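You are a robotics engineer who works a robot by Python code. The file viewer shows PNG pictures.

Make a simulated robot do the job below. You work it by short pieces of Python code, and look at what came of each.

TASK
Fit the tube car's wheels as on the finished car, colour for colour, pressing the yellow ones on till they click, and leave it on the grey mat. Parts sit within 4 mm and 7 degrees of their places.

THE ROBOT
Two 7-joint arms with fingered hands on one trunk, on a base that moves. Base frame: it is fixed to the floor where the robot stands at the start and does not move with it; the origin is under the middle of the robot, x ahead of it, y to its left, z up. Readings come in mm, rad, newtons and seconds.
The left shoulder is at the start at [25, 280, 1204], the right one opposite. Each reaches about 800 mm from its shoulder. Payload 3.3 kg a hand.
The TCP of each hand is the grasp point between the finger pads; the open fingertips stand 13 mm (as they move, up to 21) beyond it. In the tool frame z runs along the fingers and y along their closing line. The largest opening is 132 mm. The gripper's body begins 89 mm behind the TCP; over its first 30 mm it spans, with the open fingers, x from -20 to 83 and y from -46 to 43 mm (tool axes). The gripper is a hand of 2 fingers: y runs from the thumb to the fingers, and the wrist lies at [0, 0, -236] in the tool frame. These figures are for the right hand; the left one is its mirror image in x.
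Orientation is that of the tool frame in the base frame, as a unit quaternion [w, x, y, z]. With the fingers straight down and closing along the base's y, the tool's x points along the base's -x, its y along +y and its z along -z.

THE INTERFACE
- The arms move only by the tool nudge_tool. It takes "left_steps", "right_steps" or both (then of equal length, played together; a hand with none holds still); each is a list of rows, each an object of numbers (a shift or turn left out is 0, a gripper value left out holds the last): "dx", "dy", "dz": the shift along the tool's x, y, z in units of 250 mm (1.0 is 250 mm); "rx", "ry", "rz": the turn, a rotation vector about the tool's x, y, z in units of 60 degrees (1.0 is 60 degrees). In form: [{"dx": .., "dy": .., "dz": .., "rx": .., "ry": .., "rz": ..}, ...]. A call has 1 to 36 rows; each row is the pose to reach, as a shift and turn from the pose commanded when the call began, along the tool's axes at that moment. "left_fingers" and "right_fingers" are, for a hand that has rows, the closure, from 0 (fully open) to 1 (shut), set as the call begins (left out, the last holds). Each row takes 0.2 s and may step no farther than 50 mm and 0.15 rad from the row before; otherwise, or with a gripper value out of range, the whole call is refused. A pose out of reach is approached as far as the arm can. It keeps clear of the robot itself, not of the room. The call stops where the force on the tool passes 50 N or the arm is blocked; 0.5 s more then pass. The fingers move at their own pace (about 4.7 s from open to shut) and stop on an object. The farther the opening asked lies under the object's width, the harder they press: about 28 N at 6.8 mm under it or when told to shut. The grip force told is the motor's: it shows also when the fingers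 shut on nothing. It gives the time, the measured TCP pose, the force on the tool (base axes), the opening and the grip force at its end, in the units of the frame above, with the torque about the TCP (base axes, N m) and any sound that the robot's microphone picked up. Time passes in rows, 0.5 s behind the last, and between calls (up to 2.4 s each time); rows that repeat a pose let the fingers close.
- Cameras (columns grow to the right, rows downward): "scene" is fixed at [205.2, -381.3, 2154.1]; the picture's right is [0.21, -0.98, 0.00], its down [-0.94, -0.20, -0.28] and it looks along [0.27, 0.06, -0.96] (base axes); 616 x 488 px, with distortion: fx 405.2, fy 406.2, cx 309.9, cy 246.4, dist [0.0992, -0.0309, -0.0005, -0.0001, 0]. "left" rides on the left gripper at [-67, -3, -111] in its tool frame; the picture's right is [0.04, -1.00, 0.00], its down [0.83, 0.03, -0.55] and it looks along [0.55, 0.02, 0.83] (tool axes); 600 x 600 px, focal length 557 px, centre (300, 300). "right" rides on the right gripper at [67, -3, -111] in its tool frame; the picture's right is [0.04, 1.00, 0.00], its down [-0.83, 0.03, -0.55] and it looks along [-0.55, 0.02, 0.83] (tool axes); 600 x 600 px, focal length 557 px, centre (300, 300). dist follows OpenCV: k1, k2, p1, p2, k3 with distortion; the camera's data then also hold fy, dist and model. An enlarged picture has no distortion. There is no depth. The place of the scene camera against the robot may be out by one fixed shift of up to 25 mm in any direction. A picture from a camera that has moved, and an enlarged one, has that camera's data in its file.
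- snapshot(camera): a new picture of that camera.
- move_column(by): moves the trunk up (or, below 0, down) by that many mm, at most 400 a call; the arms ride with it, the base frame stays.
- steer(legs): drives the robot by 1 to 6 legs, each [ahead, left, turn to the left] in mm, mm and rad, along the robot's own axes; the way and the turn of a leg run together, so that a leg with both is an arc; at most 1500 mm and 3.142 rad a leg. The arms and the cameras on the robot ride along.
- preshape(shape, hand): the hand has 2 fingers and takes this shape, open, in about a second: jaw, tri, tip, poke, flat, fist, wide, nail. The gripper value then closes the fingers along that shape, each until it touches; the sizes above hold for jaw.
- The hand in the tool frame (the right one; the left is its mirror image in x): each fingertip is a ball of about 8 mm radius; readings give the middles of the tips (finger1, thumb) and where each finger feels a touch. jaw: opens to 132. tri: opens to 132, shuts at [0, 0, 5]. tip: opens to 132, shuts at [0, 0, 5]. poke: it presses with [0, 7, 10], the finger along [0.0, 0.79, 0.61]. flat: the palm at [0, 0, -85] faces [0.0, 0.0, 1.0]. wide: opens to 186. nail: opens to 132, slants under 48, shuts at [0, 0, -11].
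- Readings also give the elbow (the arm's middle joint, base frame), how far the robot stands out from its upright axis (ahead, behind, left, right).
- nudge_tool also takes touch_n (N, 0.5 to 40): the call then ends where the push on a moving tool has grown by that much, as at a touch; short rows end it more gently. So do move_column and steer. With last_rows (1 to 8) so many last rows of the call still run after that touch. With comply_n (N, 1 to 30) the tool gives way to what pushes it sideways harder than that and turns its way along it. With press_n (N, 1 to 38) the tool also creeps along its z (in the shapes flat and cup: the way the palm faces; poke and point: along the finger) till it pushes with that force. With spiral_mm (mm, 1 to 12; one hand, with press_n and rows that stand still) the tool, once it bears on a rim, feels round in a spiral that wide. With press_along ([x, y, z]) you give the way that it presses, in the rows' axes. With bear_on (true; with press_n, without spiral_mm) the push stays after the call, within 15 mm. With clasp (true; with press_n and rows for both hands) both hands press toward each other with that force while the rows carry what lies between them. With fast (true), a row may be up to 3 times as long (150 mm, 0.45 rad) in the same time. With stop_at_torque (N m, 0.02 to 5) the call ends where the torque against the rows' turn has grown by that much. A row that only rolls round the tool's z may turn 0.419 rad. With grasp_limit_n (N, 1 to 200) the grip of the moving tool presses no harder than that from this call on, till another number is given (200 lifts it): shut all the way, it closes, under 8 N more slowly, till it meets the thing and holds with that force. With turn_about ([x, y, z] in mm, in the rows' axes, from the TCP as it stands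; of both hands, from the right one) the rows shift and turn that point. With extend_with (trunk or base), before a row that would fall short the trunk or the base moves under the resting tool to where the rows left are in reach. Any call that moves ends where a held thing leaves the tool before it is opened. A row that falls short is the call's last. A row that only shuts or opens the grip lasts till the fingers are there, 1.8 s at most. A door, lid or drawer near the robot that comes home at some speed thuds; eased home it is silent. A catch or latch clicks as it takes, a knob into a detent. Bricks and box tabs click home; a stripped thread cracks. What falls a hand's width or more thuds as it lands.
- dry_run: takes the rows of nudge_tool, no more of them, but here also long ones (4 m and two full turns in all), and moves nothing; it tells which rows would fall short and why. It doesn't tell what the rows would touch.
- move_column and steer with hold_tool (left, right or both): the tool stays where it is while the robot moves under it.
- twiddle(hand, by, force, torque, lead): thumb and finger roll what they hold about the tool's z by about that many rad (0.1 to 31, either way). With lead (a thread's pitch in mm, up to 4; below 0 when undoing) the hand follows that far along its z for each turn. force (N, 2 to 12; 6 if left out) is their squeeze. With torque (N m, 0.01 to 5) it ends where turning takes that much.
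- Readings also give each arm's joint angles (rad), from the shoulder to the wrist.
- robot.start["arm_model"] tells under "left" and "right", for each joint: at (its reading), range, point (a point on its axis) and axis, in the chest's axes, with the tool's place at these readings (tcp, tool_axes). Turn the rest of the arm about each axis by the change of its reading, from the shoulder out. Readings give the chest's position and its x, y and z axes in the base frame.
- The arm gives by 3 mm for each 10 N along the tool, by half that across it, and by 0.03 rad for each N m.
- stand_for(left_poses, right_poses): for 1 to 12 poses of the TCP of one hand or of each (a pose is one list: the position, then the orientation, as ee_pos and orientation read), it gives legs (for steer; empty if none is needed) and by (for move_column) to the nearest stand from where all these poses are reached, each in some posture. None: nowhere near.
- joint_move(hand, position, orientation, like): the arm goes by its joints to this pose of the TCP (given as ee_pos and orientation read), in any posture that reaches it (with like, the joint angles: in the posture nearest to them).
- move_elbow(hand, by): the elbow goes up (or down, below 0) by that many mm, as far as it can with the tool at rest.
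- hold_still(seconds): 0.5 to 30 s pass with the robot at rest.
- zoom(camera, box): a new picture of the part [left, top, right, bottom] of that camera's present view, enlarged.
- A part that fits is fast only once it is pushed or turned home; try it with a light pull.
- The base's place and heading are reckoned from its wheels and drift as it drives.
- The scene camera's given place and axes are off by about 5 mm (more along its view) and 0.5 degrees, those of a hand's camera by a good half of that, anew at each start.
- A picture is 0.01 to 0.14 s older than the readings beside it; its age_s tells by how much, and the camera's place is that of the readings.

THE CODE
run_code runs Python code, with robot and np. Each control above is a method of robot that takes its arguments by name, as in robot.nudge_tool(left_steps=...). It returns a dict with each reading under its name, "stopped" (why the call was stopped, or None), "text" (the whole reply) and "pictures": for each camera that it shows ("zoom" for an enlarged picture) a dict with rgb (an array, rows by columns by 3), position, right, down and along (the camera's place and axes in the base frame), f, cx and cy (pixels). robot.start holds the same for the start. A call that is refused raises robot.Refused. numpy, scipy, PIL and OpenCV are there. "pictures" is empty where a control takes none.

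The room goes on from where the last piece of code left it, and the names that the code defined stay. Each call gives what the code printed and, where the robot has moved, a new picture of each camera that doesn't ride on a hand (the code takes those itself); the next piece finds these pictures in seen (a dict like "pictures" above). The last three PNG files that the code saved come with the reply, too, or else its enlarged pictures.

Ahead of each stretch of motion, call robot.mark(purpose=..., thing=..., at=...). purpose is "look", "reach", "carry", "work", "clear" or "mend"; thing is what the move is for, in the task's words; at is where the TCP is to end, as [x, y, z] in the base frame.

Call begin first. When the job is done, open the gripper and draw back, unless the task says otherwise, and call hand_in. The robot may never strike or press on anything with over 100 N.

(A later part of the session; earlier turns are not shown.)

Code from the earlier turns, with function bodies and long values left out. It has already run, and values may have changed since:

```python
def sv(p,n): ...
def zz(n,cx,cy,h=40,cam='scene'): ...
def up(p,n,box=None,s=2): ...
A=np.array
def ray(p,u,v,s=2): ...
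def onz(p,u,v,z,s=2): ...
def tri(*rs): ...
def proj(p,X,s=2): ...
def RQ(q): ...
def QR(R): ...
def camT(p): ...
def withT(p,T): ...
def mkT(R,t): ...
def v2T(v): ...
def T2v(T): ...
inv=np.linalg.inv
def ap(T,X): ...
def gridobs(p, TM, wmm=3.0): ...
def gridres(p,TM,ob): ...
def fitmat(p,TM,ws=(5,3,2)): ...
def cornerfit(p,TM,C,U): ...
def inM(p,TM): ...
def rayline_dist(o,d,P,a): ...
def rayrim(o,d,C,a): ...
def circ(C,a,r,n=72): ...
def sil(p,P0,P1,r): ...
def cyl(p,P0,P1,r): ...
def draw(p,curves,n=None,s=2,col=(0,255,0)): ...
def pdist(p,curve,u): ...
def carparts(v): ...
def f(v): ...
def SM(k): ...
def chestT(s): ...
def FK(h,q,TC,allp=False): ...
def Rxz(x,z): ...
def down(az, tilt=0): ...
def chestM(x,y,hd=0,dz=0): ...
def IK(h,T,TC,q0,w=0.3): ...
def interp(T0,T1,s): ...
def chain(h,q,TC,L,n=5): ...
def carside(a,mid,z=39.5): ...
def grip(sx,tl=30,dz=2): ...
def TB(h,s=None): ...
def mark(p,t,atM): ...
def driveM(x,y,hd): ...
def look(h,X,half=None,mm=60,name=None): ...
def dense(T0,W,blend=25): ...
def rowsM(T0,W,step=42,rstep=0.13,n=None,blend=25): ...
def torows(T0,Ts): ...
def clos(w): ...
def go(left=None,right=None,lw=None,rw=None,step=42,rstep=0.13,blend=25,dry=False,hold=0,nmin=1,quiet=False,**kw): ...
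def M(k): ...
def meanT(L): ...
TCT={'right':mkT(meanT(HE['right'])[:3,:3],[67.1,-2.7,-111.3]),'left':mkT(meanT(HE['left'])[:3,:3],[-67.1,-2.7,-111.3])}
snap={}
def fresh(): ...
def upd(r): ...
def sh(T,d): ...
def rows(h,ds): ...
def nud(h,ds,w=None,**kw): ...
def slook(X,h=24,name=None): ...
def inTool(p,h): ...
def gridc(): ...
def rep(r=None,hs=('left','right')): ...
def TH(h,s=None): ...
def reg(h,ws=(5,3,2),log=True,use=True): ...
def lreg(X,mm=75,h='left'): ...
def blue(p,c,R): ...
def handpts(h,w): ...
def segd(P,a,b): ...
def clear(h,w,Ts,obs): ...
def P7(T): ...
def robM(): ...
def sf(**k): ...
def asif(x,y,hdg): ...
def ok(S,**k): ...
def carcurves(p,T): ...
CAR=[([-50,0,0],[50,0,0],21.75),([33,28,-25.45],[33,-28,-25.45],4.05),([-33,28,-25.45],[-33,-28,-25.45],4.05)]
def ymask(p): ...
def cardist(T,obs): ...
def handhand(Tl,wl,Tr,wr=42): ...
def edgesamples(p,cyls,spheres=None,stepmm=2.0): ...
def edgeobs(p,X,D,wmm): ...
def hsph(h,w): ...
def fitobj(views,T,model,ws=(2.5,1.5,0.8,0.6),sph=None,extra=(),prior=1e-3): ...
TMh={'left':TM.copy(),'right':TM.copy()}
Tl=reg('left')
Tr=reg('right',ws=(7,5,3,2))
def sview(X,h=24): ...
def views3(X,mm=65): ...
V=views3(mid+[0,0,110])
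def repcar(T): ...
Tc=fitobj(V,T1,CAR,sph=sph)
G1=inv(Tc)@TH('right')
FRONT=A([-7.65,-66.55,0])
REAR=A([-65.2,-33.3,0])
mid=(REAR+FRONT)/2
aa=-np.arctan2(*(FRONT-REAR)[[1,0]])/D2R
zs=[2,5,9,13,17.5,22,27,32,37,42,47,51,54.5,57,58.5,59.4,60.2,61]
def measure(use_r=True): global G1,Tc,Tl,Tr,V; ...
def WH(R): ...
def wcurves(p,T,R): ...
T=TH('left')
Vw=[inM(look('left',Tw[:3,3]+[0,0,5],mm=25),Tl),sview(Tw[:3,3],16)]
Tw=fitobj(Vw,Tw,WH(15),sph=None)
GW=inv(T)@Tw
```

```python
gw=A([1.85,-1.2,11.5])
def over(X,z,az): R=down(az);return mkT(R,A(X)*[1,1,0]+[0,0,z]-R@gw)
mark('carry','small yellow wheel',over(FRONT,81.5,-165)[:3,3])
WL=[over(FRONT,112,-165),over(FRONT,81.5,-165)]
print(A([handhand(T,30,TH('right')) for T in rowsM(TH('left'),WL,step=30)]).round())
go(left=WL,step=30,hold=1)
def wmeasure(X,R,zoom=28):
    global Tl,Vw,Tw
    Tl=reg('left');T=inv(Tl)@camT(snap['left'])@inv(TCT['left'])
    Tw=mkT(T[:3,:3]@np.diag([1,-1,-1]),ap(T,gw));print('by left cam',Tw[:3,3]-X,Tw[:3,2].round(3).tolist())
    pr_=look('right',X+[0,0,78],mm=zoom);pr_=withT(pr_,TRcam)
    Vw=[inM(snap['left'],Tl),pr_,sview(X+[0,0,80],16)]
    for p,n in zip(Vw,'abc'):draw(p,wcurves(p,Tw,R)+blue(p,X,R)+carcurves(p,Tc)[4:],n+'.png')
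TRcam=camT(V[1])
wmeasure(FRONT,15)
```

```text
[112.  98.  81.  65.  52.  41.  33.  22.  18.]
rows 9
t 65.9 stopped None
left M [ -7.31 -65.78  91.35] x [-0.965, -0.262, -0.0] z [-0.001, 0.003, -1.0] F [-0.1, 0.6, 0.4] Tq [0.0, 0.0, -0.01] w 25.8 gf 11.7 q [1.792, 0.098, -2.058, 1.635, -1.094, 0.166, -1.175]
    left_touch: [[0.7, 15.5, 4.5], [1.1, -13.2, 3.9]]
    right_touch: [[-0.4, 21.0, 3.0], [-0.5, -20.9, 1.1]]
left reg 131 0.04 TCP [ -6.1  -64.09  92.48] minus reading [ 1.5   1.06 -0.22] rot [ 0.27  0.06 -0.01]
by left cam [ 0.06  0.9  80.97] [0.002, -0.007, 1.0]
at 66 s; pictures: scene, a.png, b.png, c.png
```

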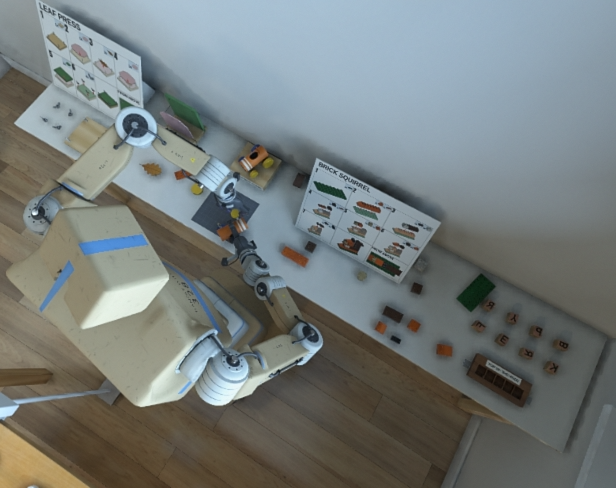

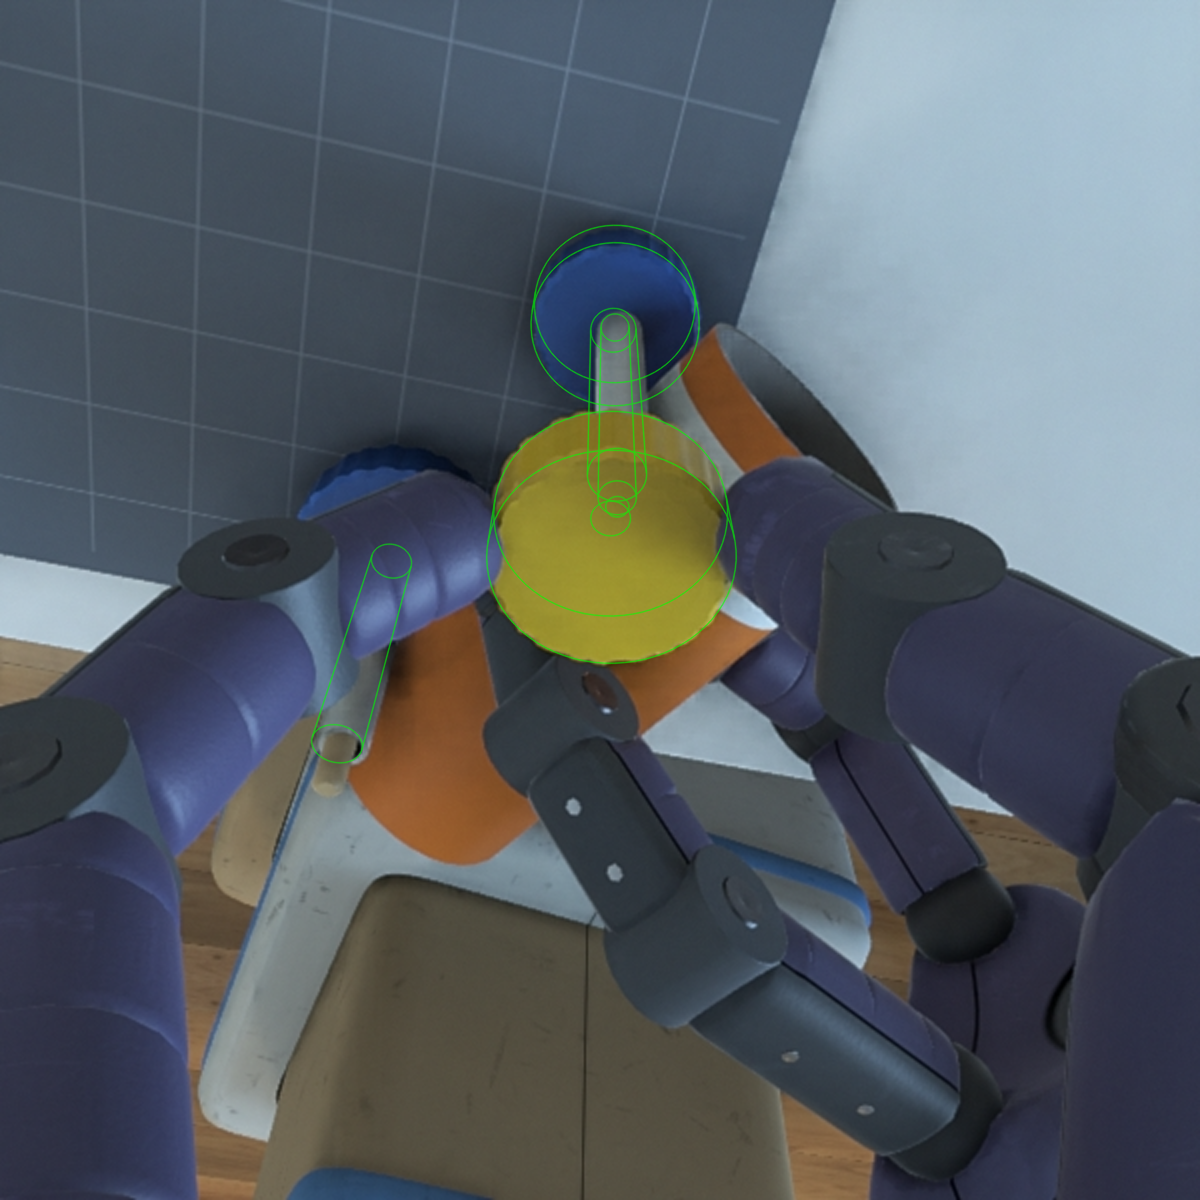

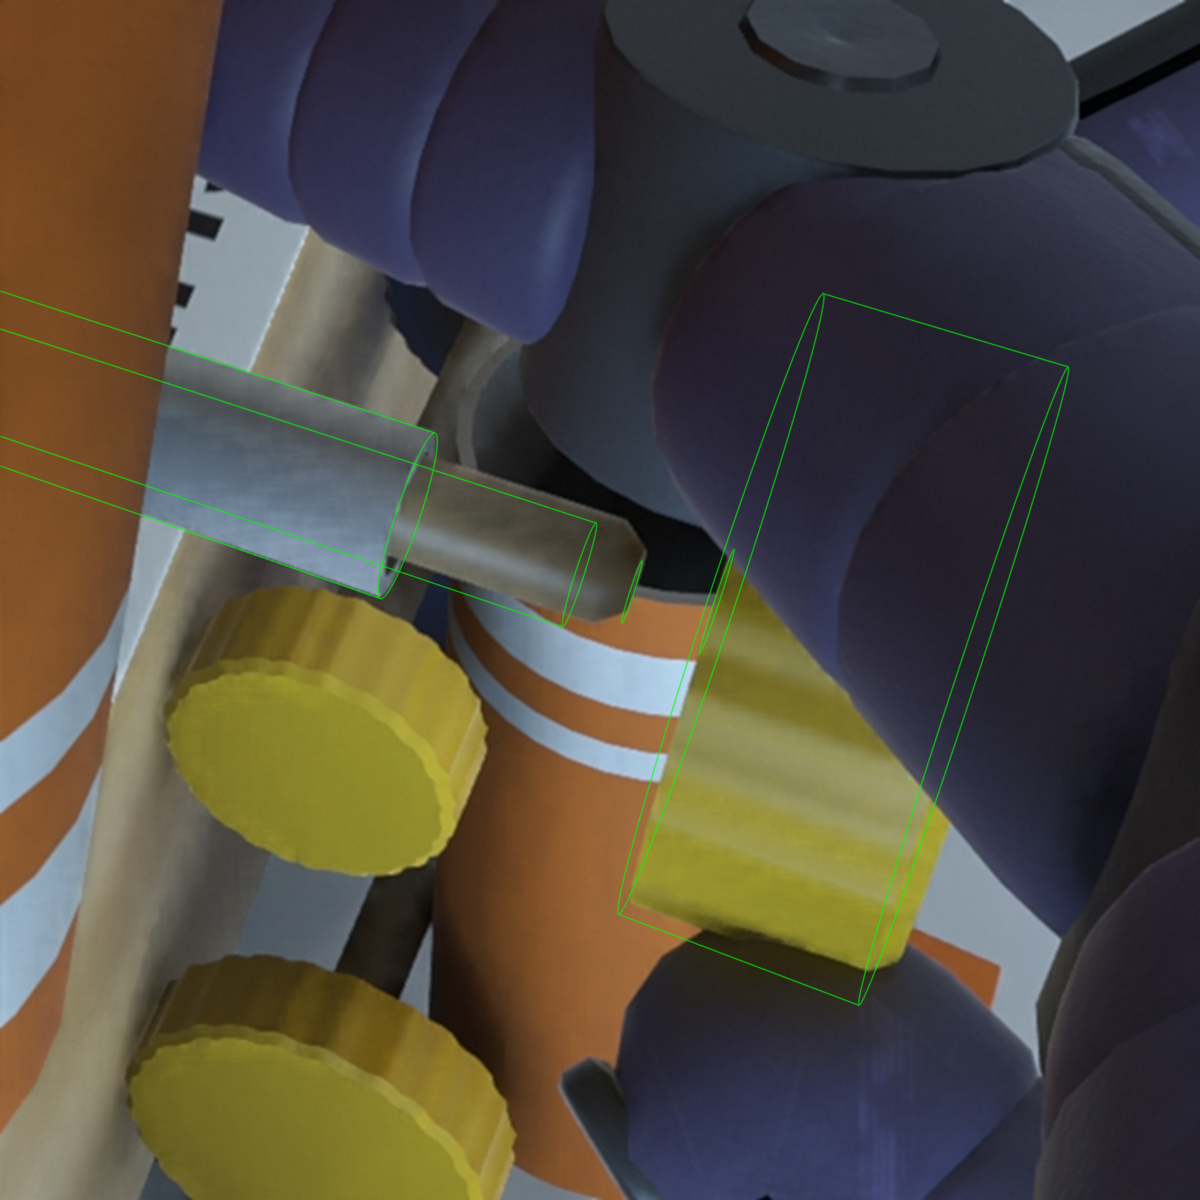

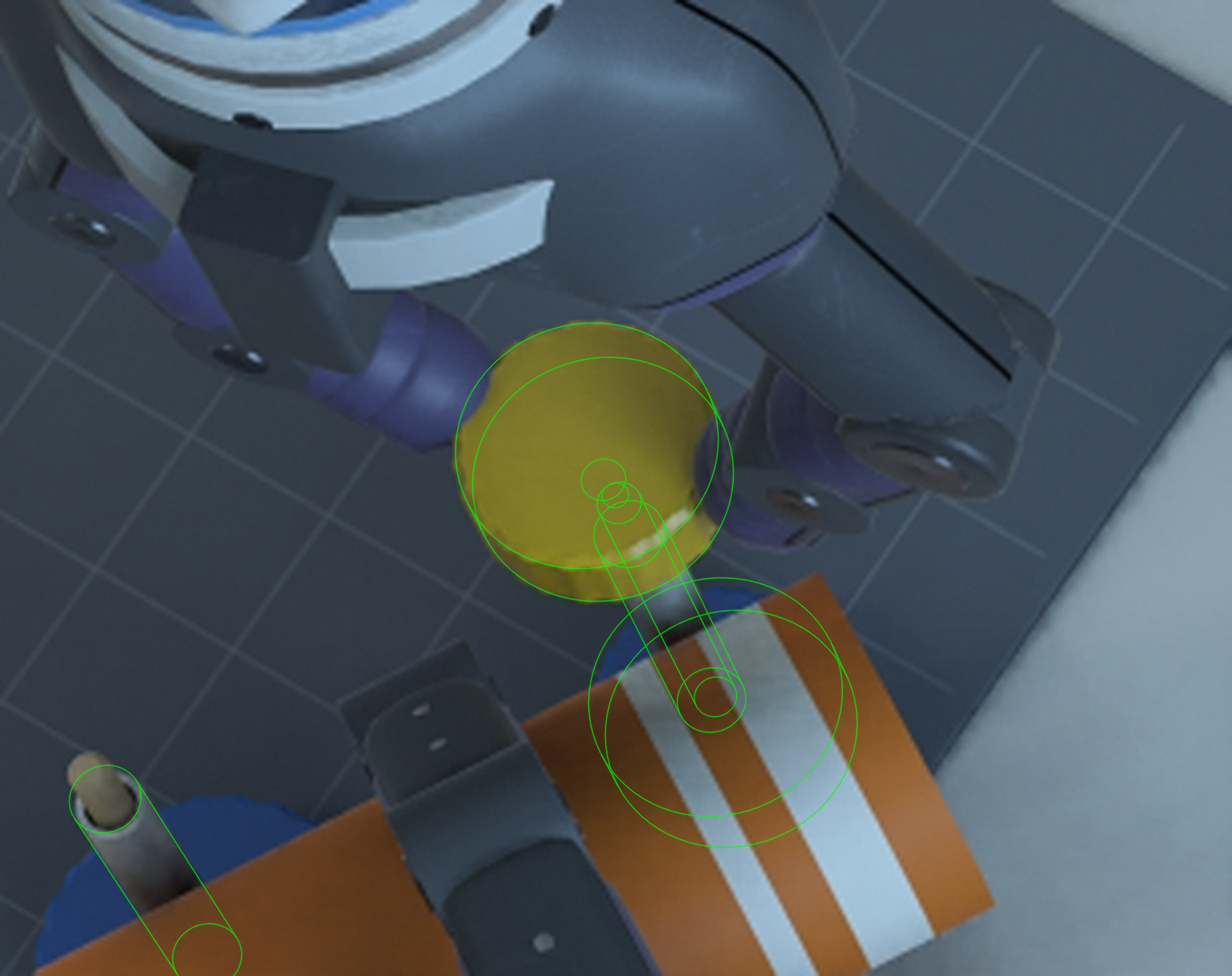

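```python
T1=fitobj([withT(snap['right'],TRcam)],Tc,CAR,sph=hsph('right',40));CarInCam=inv(TRcam)@T1
def recar(wl):
    global Tc,TRcam
    sph=np.r_[hsph('left',wl),hsph('right',40)]
    ex=[(ap(Tw,[0,0,0]),ap(Tw,[0,0,11]),wl/2+1)]
    Vc=[inM(snap['left'],Tl),sview(mid+[0,-15,45],20)]
    Tc=fitobj(Vc,Tc,CAR,ws=(1.5,0.8,0.6),sph=sph,extra=ex);repcar(Tc)
    print('tops',ap(Tc,[33,38.4,-25.45])-FRONT,ap(Tc,[-33,38.4,-25.45])-REAR)
    TRcam=Tc@inv(CarInCam);return Vc
Vc=recar(28)
pr_=withT(Vw[1],TRcam);tipF=ap(Tc,[33,38.4,-25.45])
o,d=ray(pr_,634,585);X=o+d*((tipF-o)@d);print('tip',X-FRONT)
pl=inM(look('left',FRONT+[0,0,50],mm=30),Tl)
for p,n in zip([pl,pr_,Vc[1]],'abc'):draw(p,wcurves(p,Tw,15)+blue(p,X,15)+carcurves(p,Tc),n+'.png')
```

```text
fit [(186, 0.06)]
fit [(119, 0.08), (183, 0.07)]
car c [-49.91 -73.31  38.92] left axis [-0.005, -0.004, 1.0] front end [-0.83 -0.98 11.14] rear end [-0.55 -1.41 10.99]
tops [-1.16 -1.25 77.54] [-0.87 -1.68 77.39]
tip [-1.02 -1.49 78.34]
at 66 s; pictures: a.png, b.png, c.png
```

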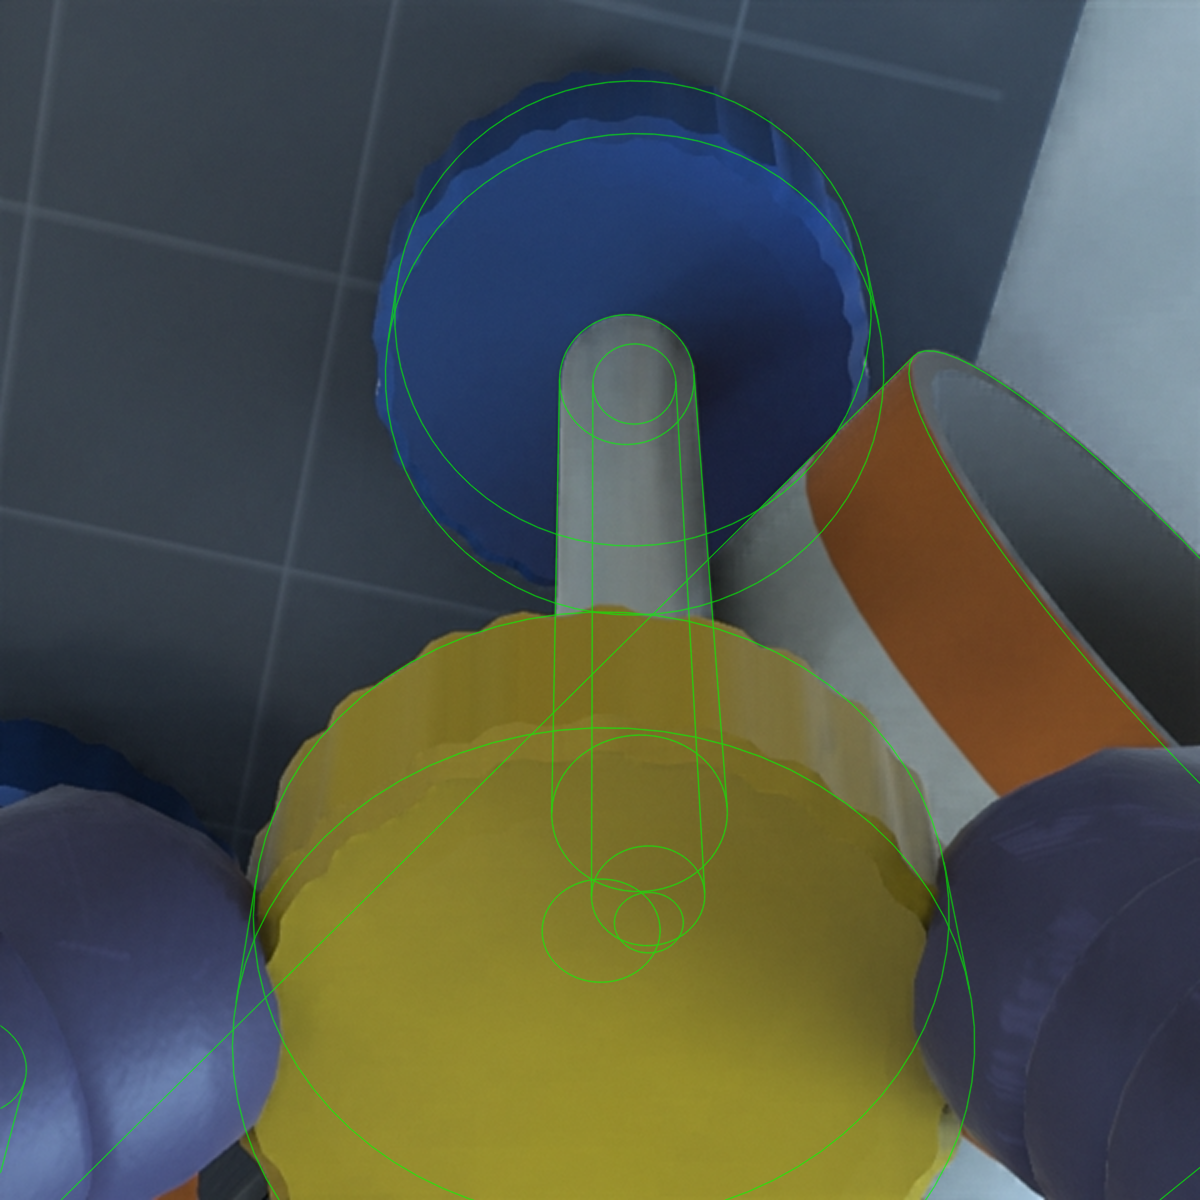

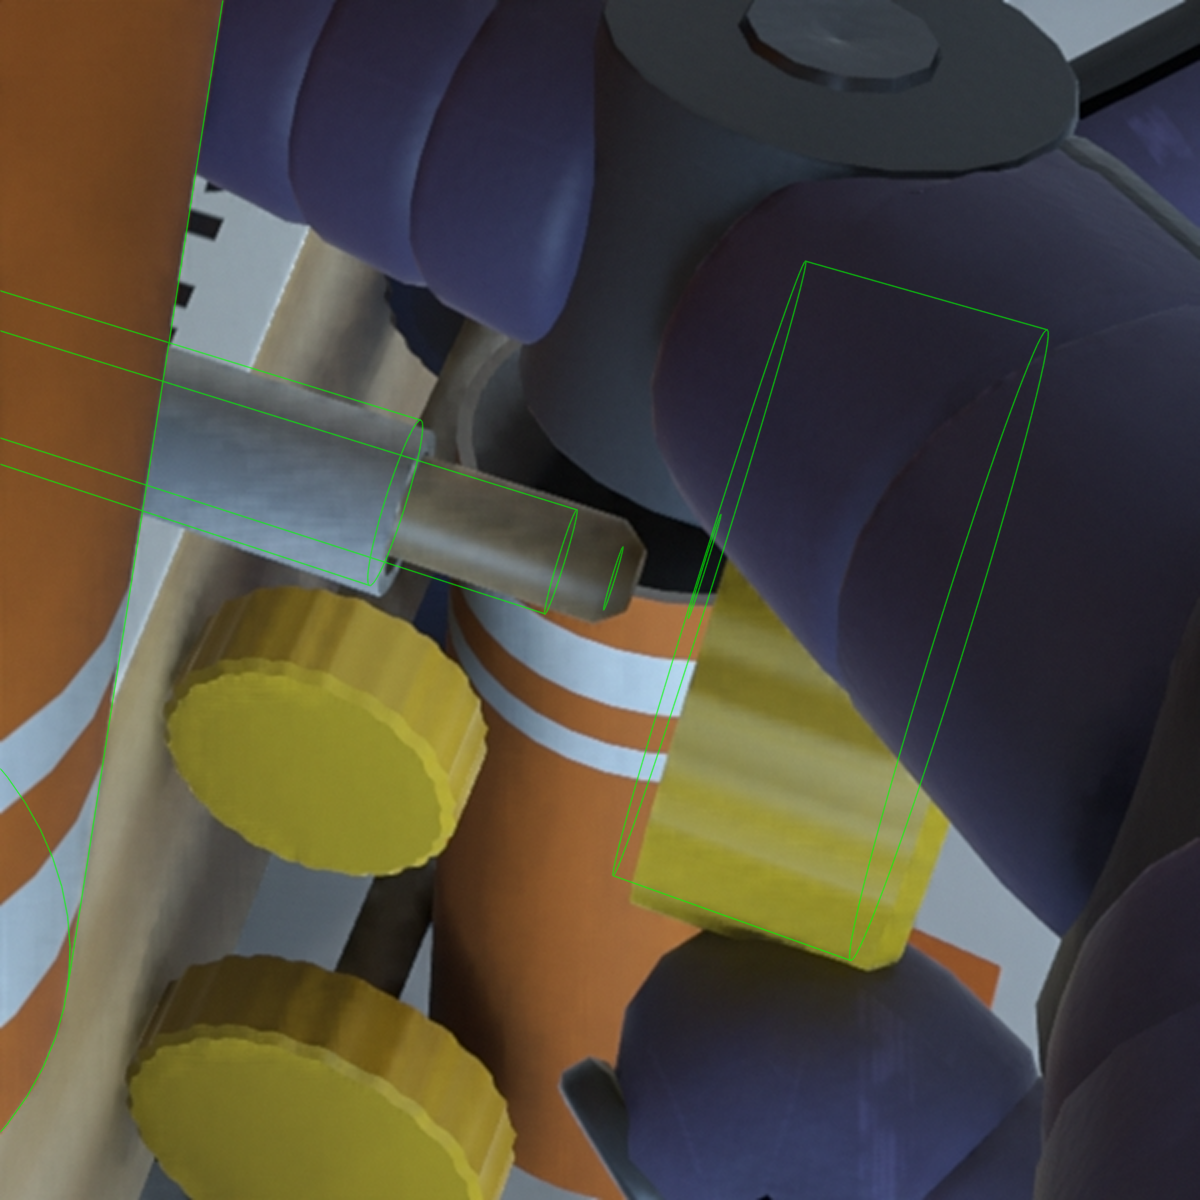

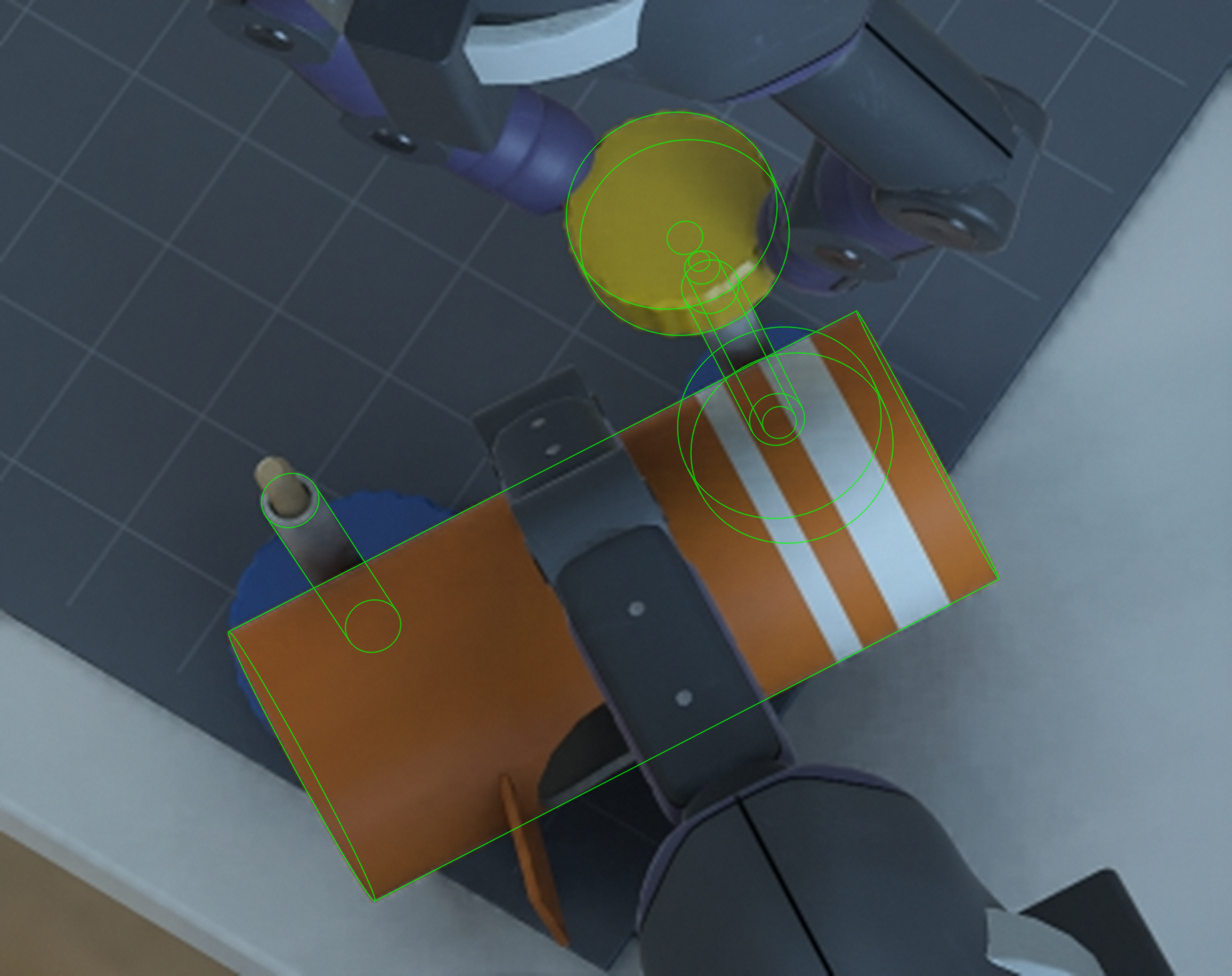

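```python
r=nud('left',[[-0.8,-1.7,-2.2]]*2)
wmeasure(FRONT,15);Vc=recar(28)
pl=inM(look('left',FRONT+[0,0,50],mm=30),Tl)
for p,n in zip([pl,withT(Vw[1],TRcam),Vc[1]],'abc'):draw(p,wcurves(p,Tw,15)+carcurves(p,Tc),n+'.png')
```

```text
t 66.4 stopped None
left M [ -5.72 -64.42  93.11] x [-0.965, -0.262, 0.0] z [-0.001, 0.002, -1.0] F [0.3, -0.6, -0.6] Tq [0.02, 0.0, -0.01] w 26.1 gf 11.3 q [1.789, 0.094, -2.058, 1.634, -1.093, 0.162, -1.173]
    left_touch: [[0.6, 15.1, 5.2], [0.8, -13.5, 3.8]]
    right_touch: [[0.3, 20.5, 2.8], [0.3, -20.5, 1.9]]
left reg 128 0.04 TCP [ -6.78 -65.67  91.16] minus reading [ 0.44 -0.2  -2.17] rot [ 0.23 -0.02  0.06]
by left cam [-0.61 -0.7  79.65] [0.001, -0.006, 1.0]
fit [(115, 0.08), (170, 0.01)]
car c [-49.9  -73.37  38.9 ] left axis [-0.005, -0.004, 1.0] front end [-0.82 -1.02 11.13] rear end [-0.54 -1.46 10.99]
tops [-1.15 -1.32 77.52] [-0.87 -1.76 77.39]
at 66 s; pictures: scene, a.png, b.png, c.png
```

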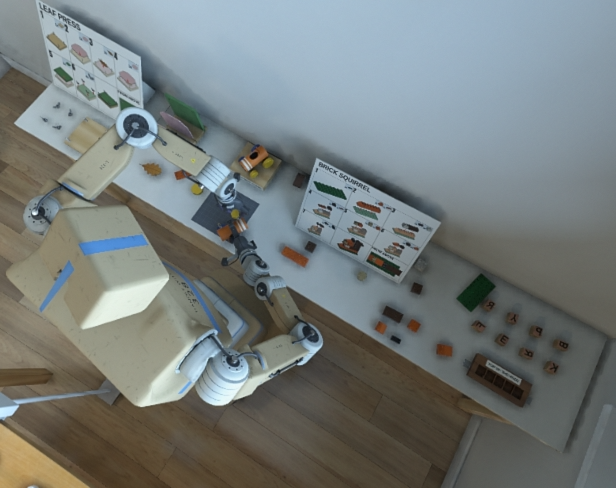

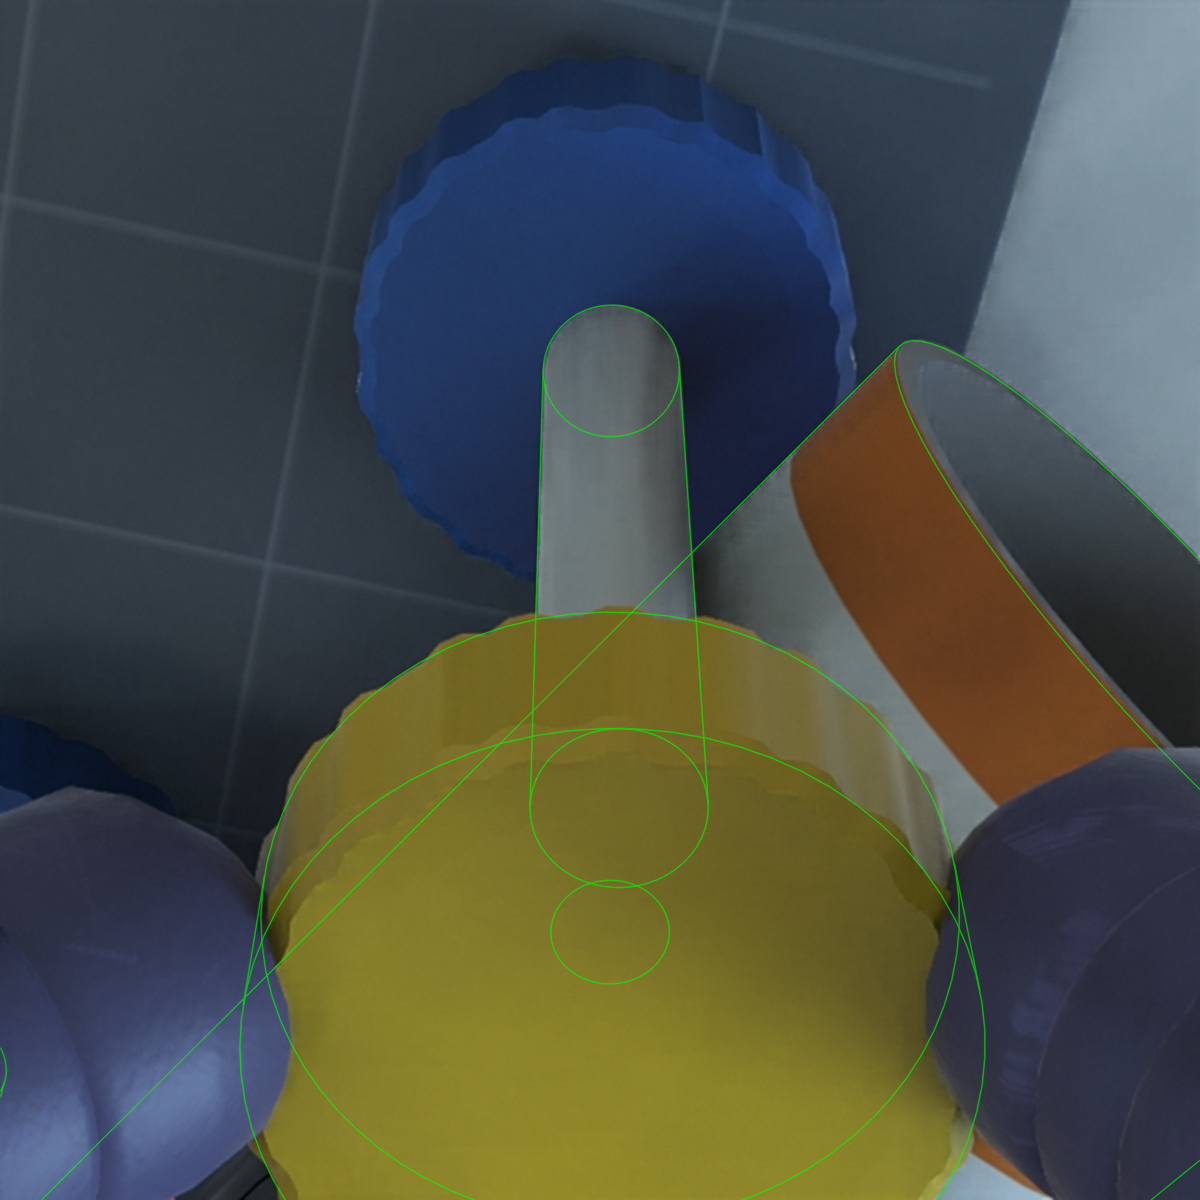

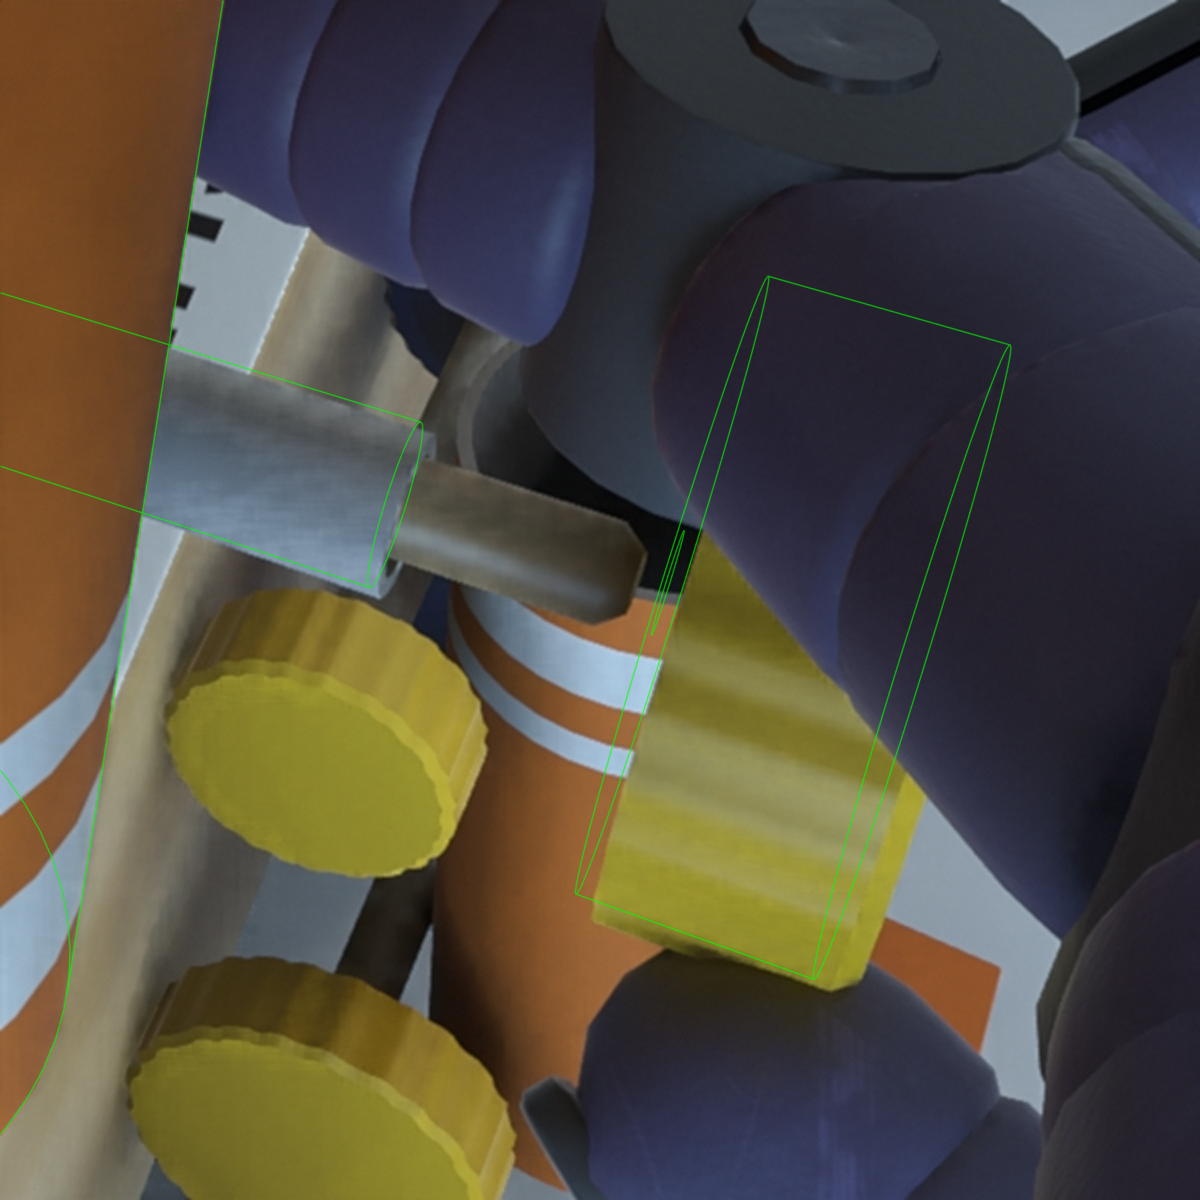

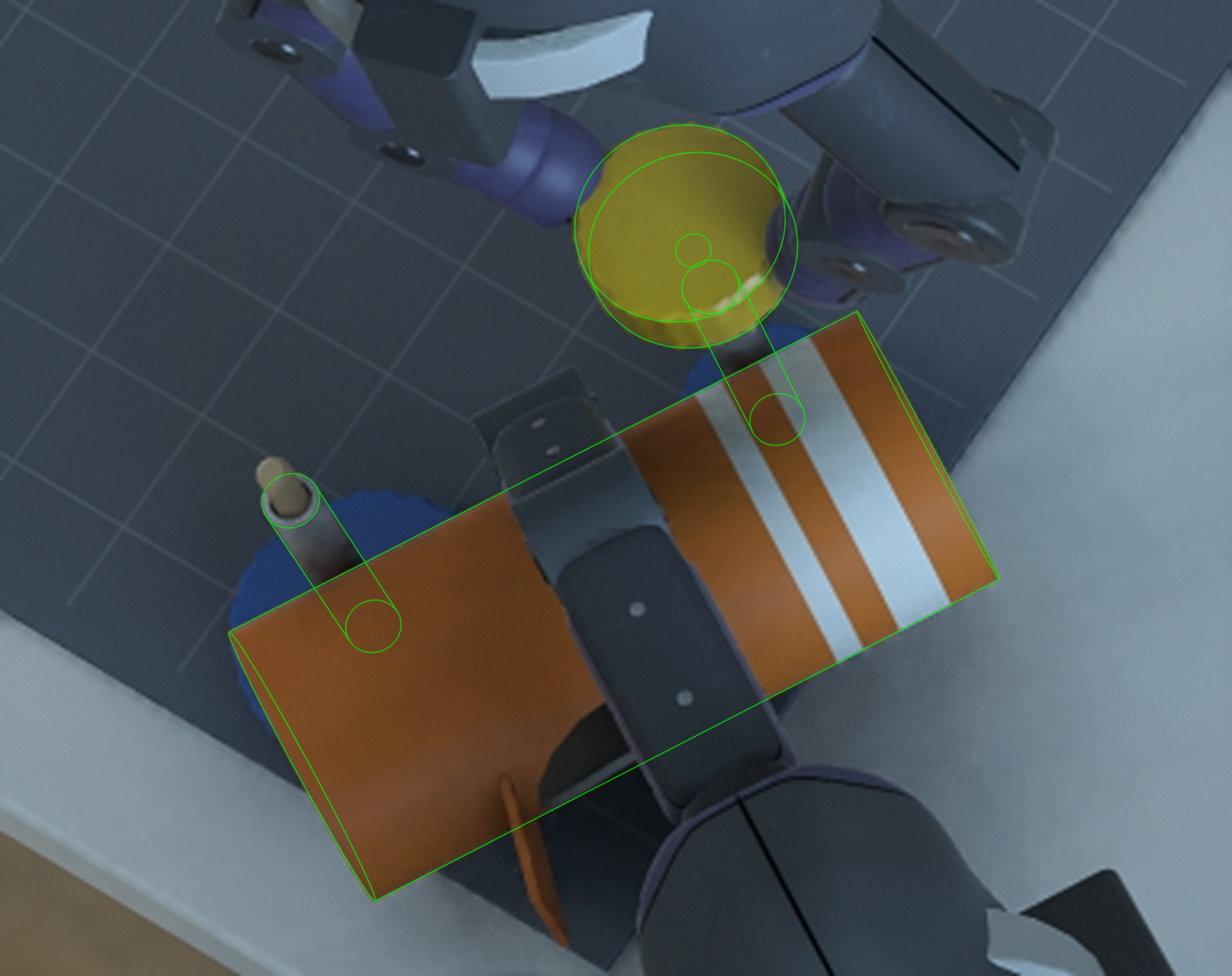

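```python
CarInCam=inv(camT(V[1]))@sh(carside(aa,mid,38.87),[0,0,0]) if False else CarInCam
mark('work','press the small yellow wheel onto the front axle',over(FRONT,70,-165)[:3,3])
r=nud('left',[[-0.1,-0.2,-z] for z in (1,2,3,4,5,6,7,8,9,10,11)],touch_n=6)
def wshow(X,R):
    wmeasure(X,R);up(Vw[1],'b.png')
wshow(FRONT,15)
```

```text
t 69.3 stopped None
left M [ -7.18 -66.54  79.45] x [-0.965, -0.263, 0.0] z [-0.001, 0.003, -1.0] F [-0.7, -1.0, 0.9] Tq [0.02, -0.02, -0.02] w 26.5 gf 11.6 q [1.765, 0.086, -2.07, 1.616, -1.08, 0.145, -1.18]
    left_touch: [[1.1, 15.3, 4.1], [1.8, -14.5, 3.8]]
    right_touch: [[0.4, 21.5, 4.3], [0.0, -21.4, 1.4]]
    heard: snap
left reg 120 0.05 TCP [ -6.86 -66.19  80.51] minus reading [ 0.76  0.15 -1.1 ] rot [ 0.18 -0.    0.03]
by left cam [-0.69 -1.22 69.01] [0.001, -0.006, 1.0]
at 69 s; pictures: scene, a.png, c.png, b.png
```

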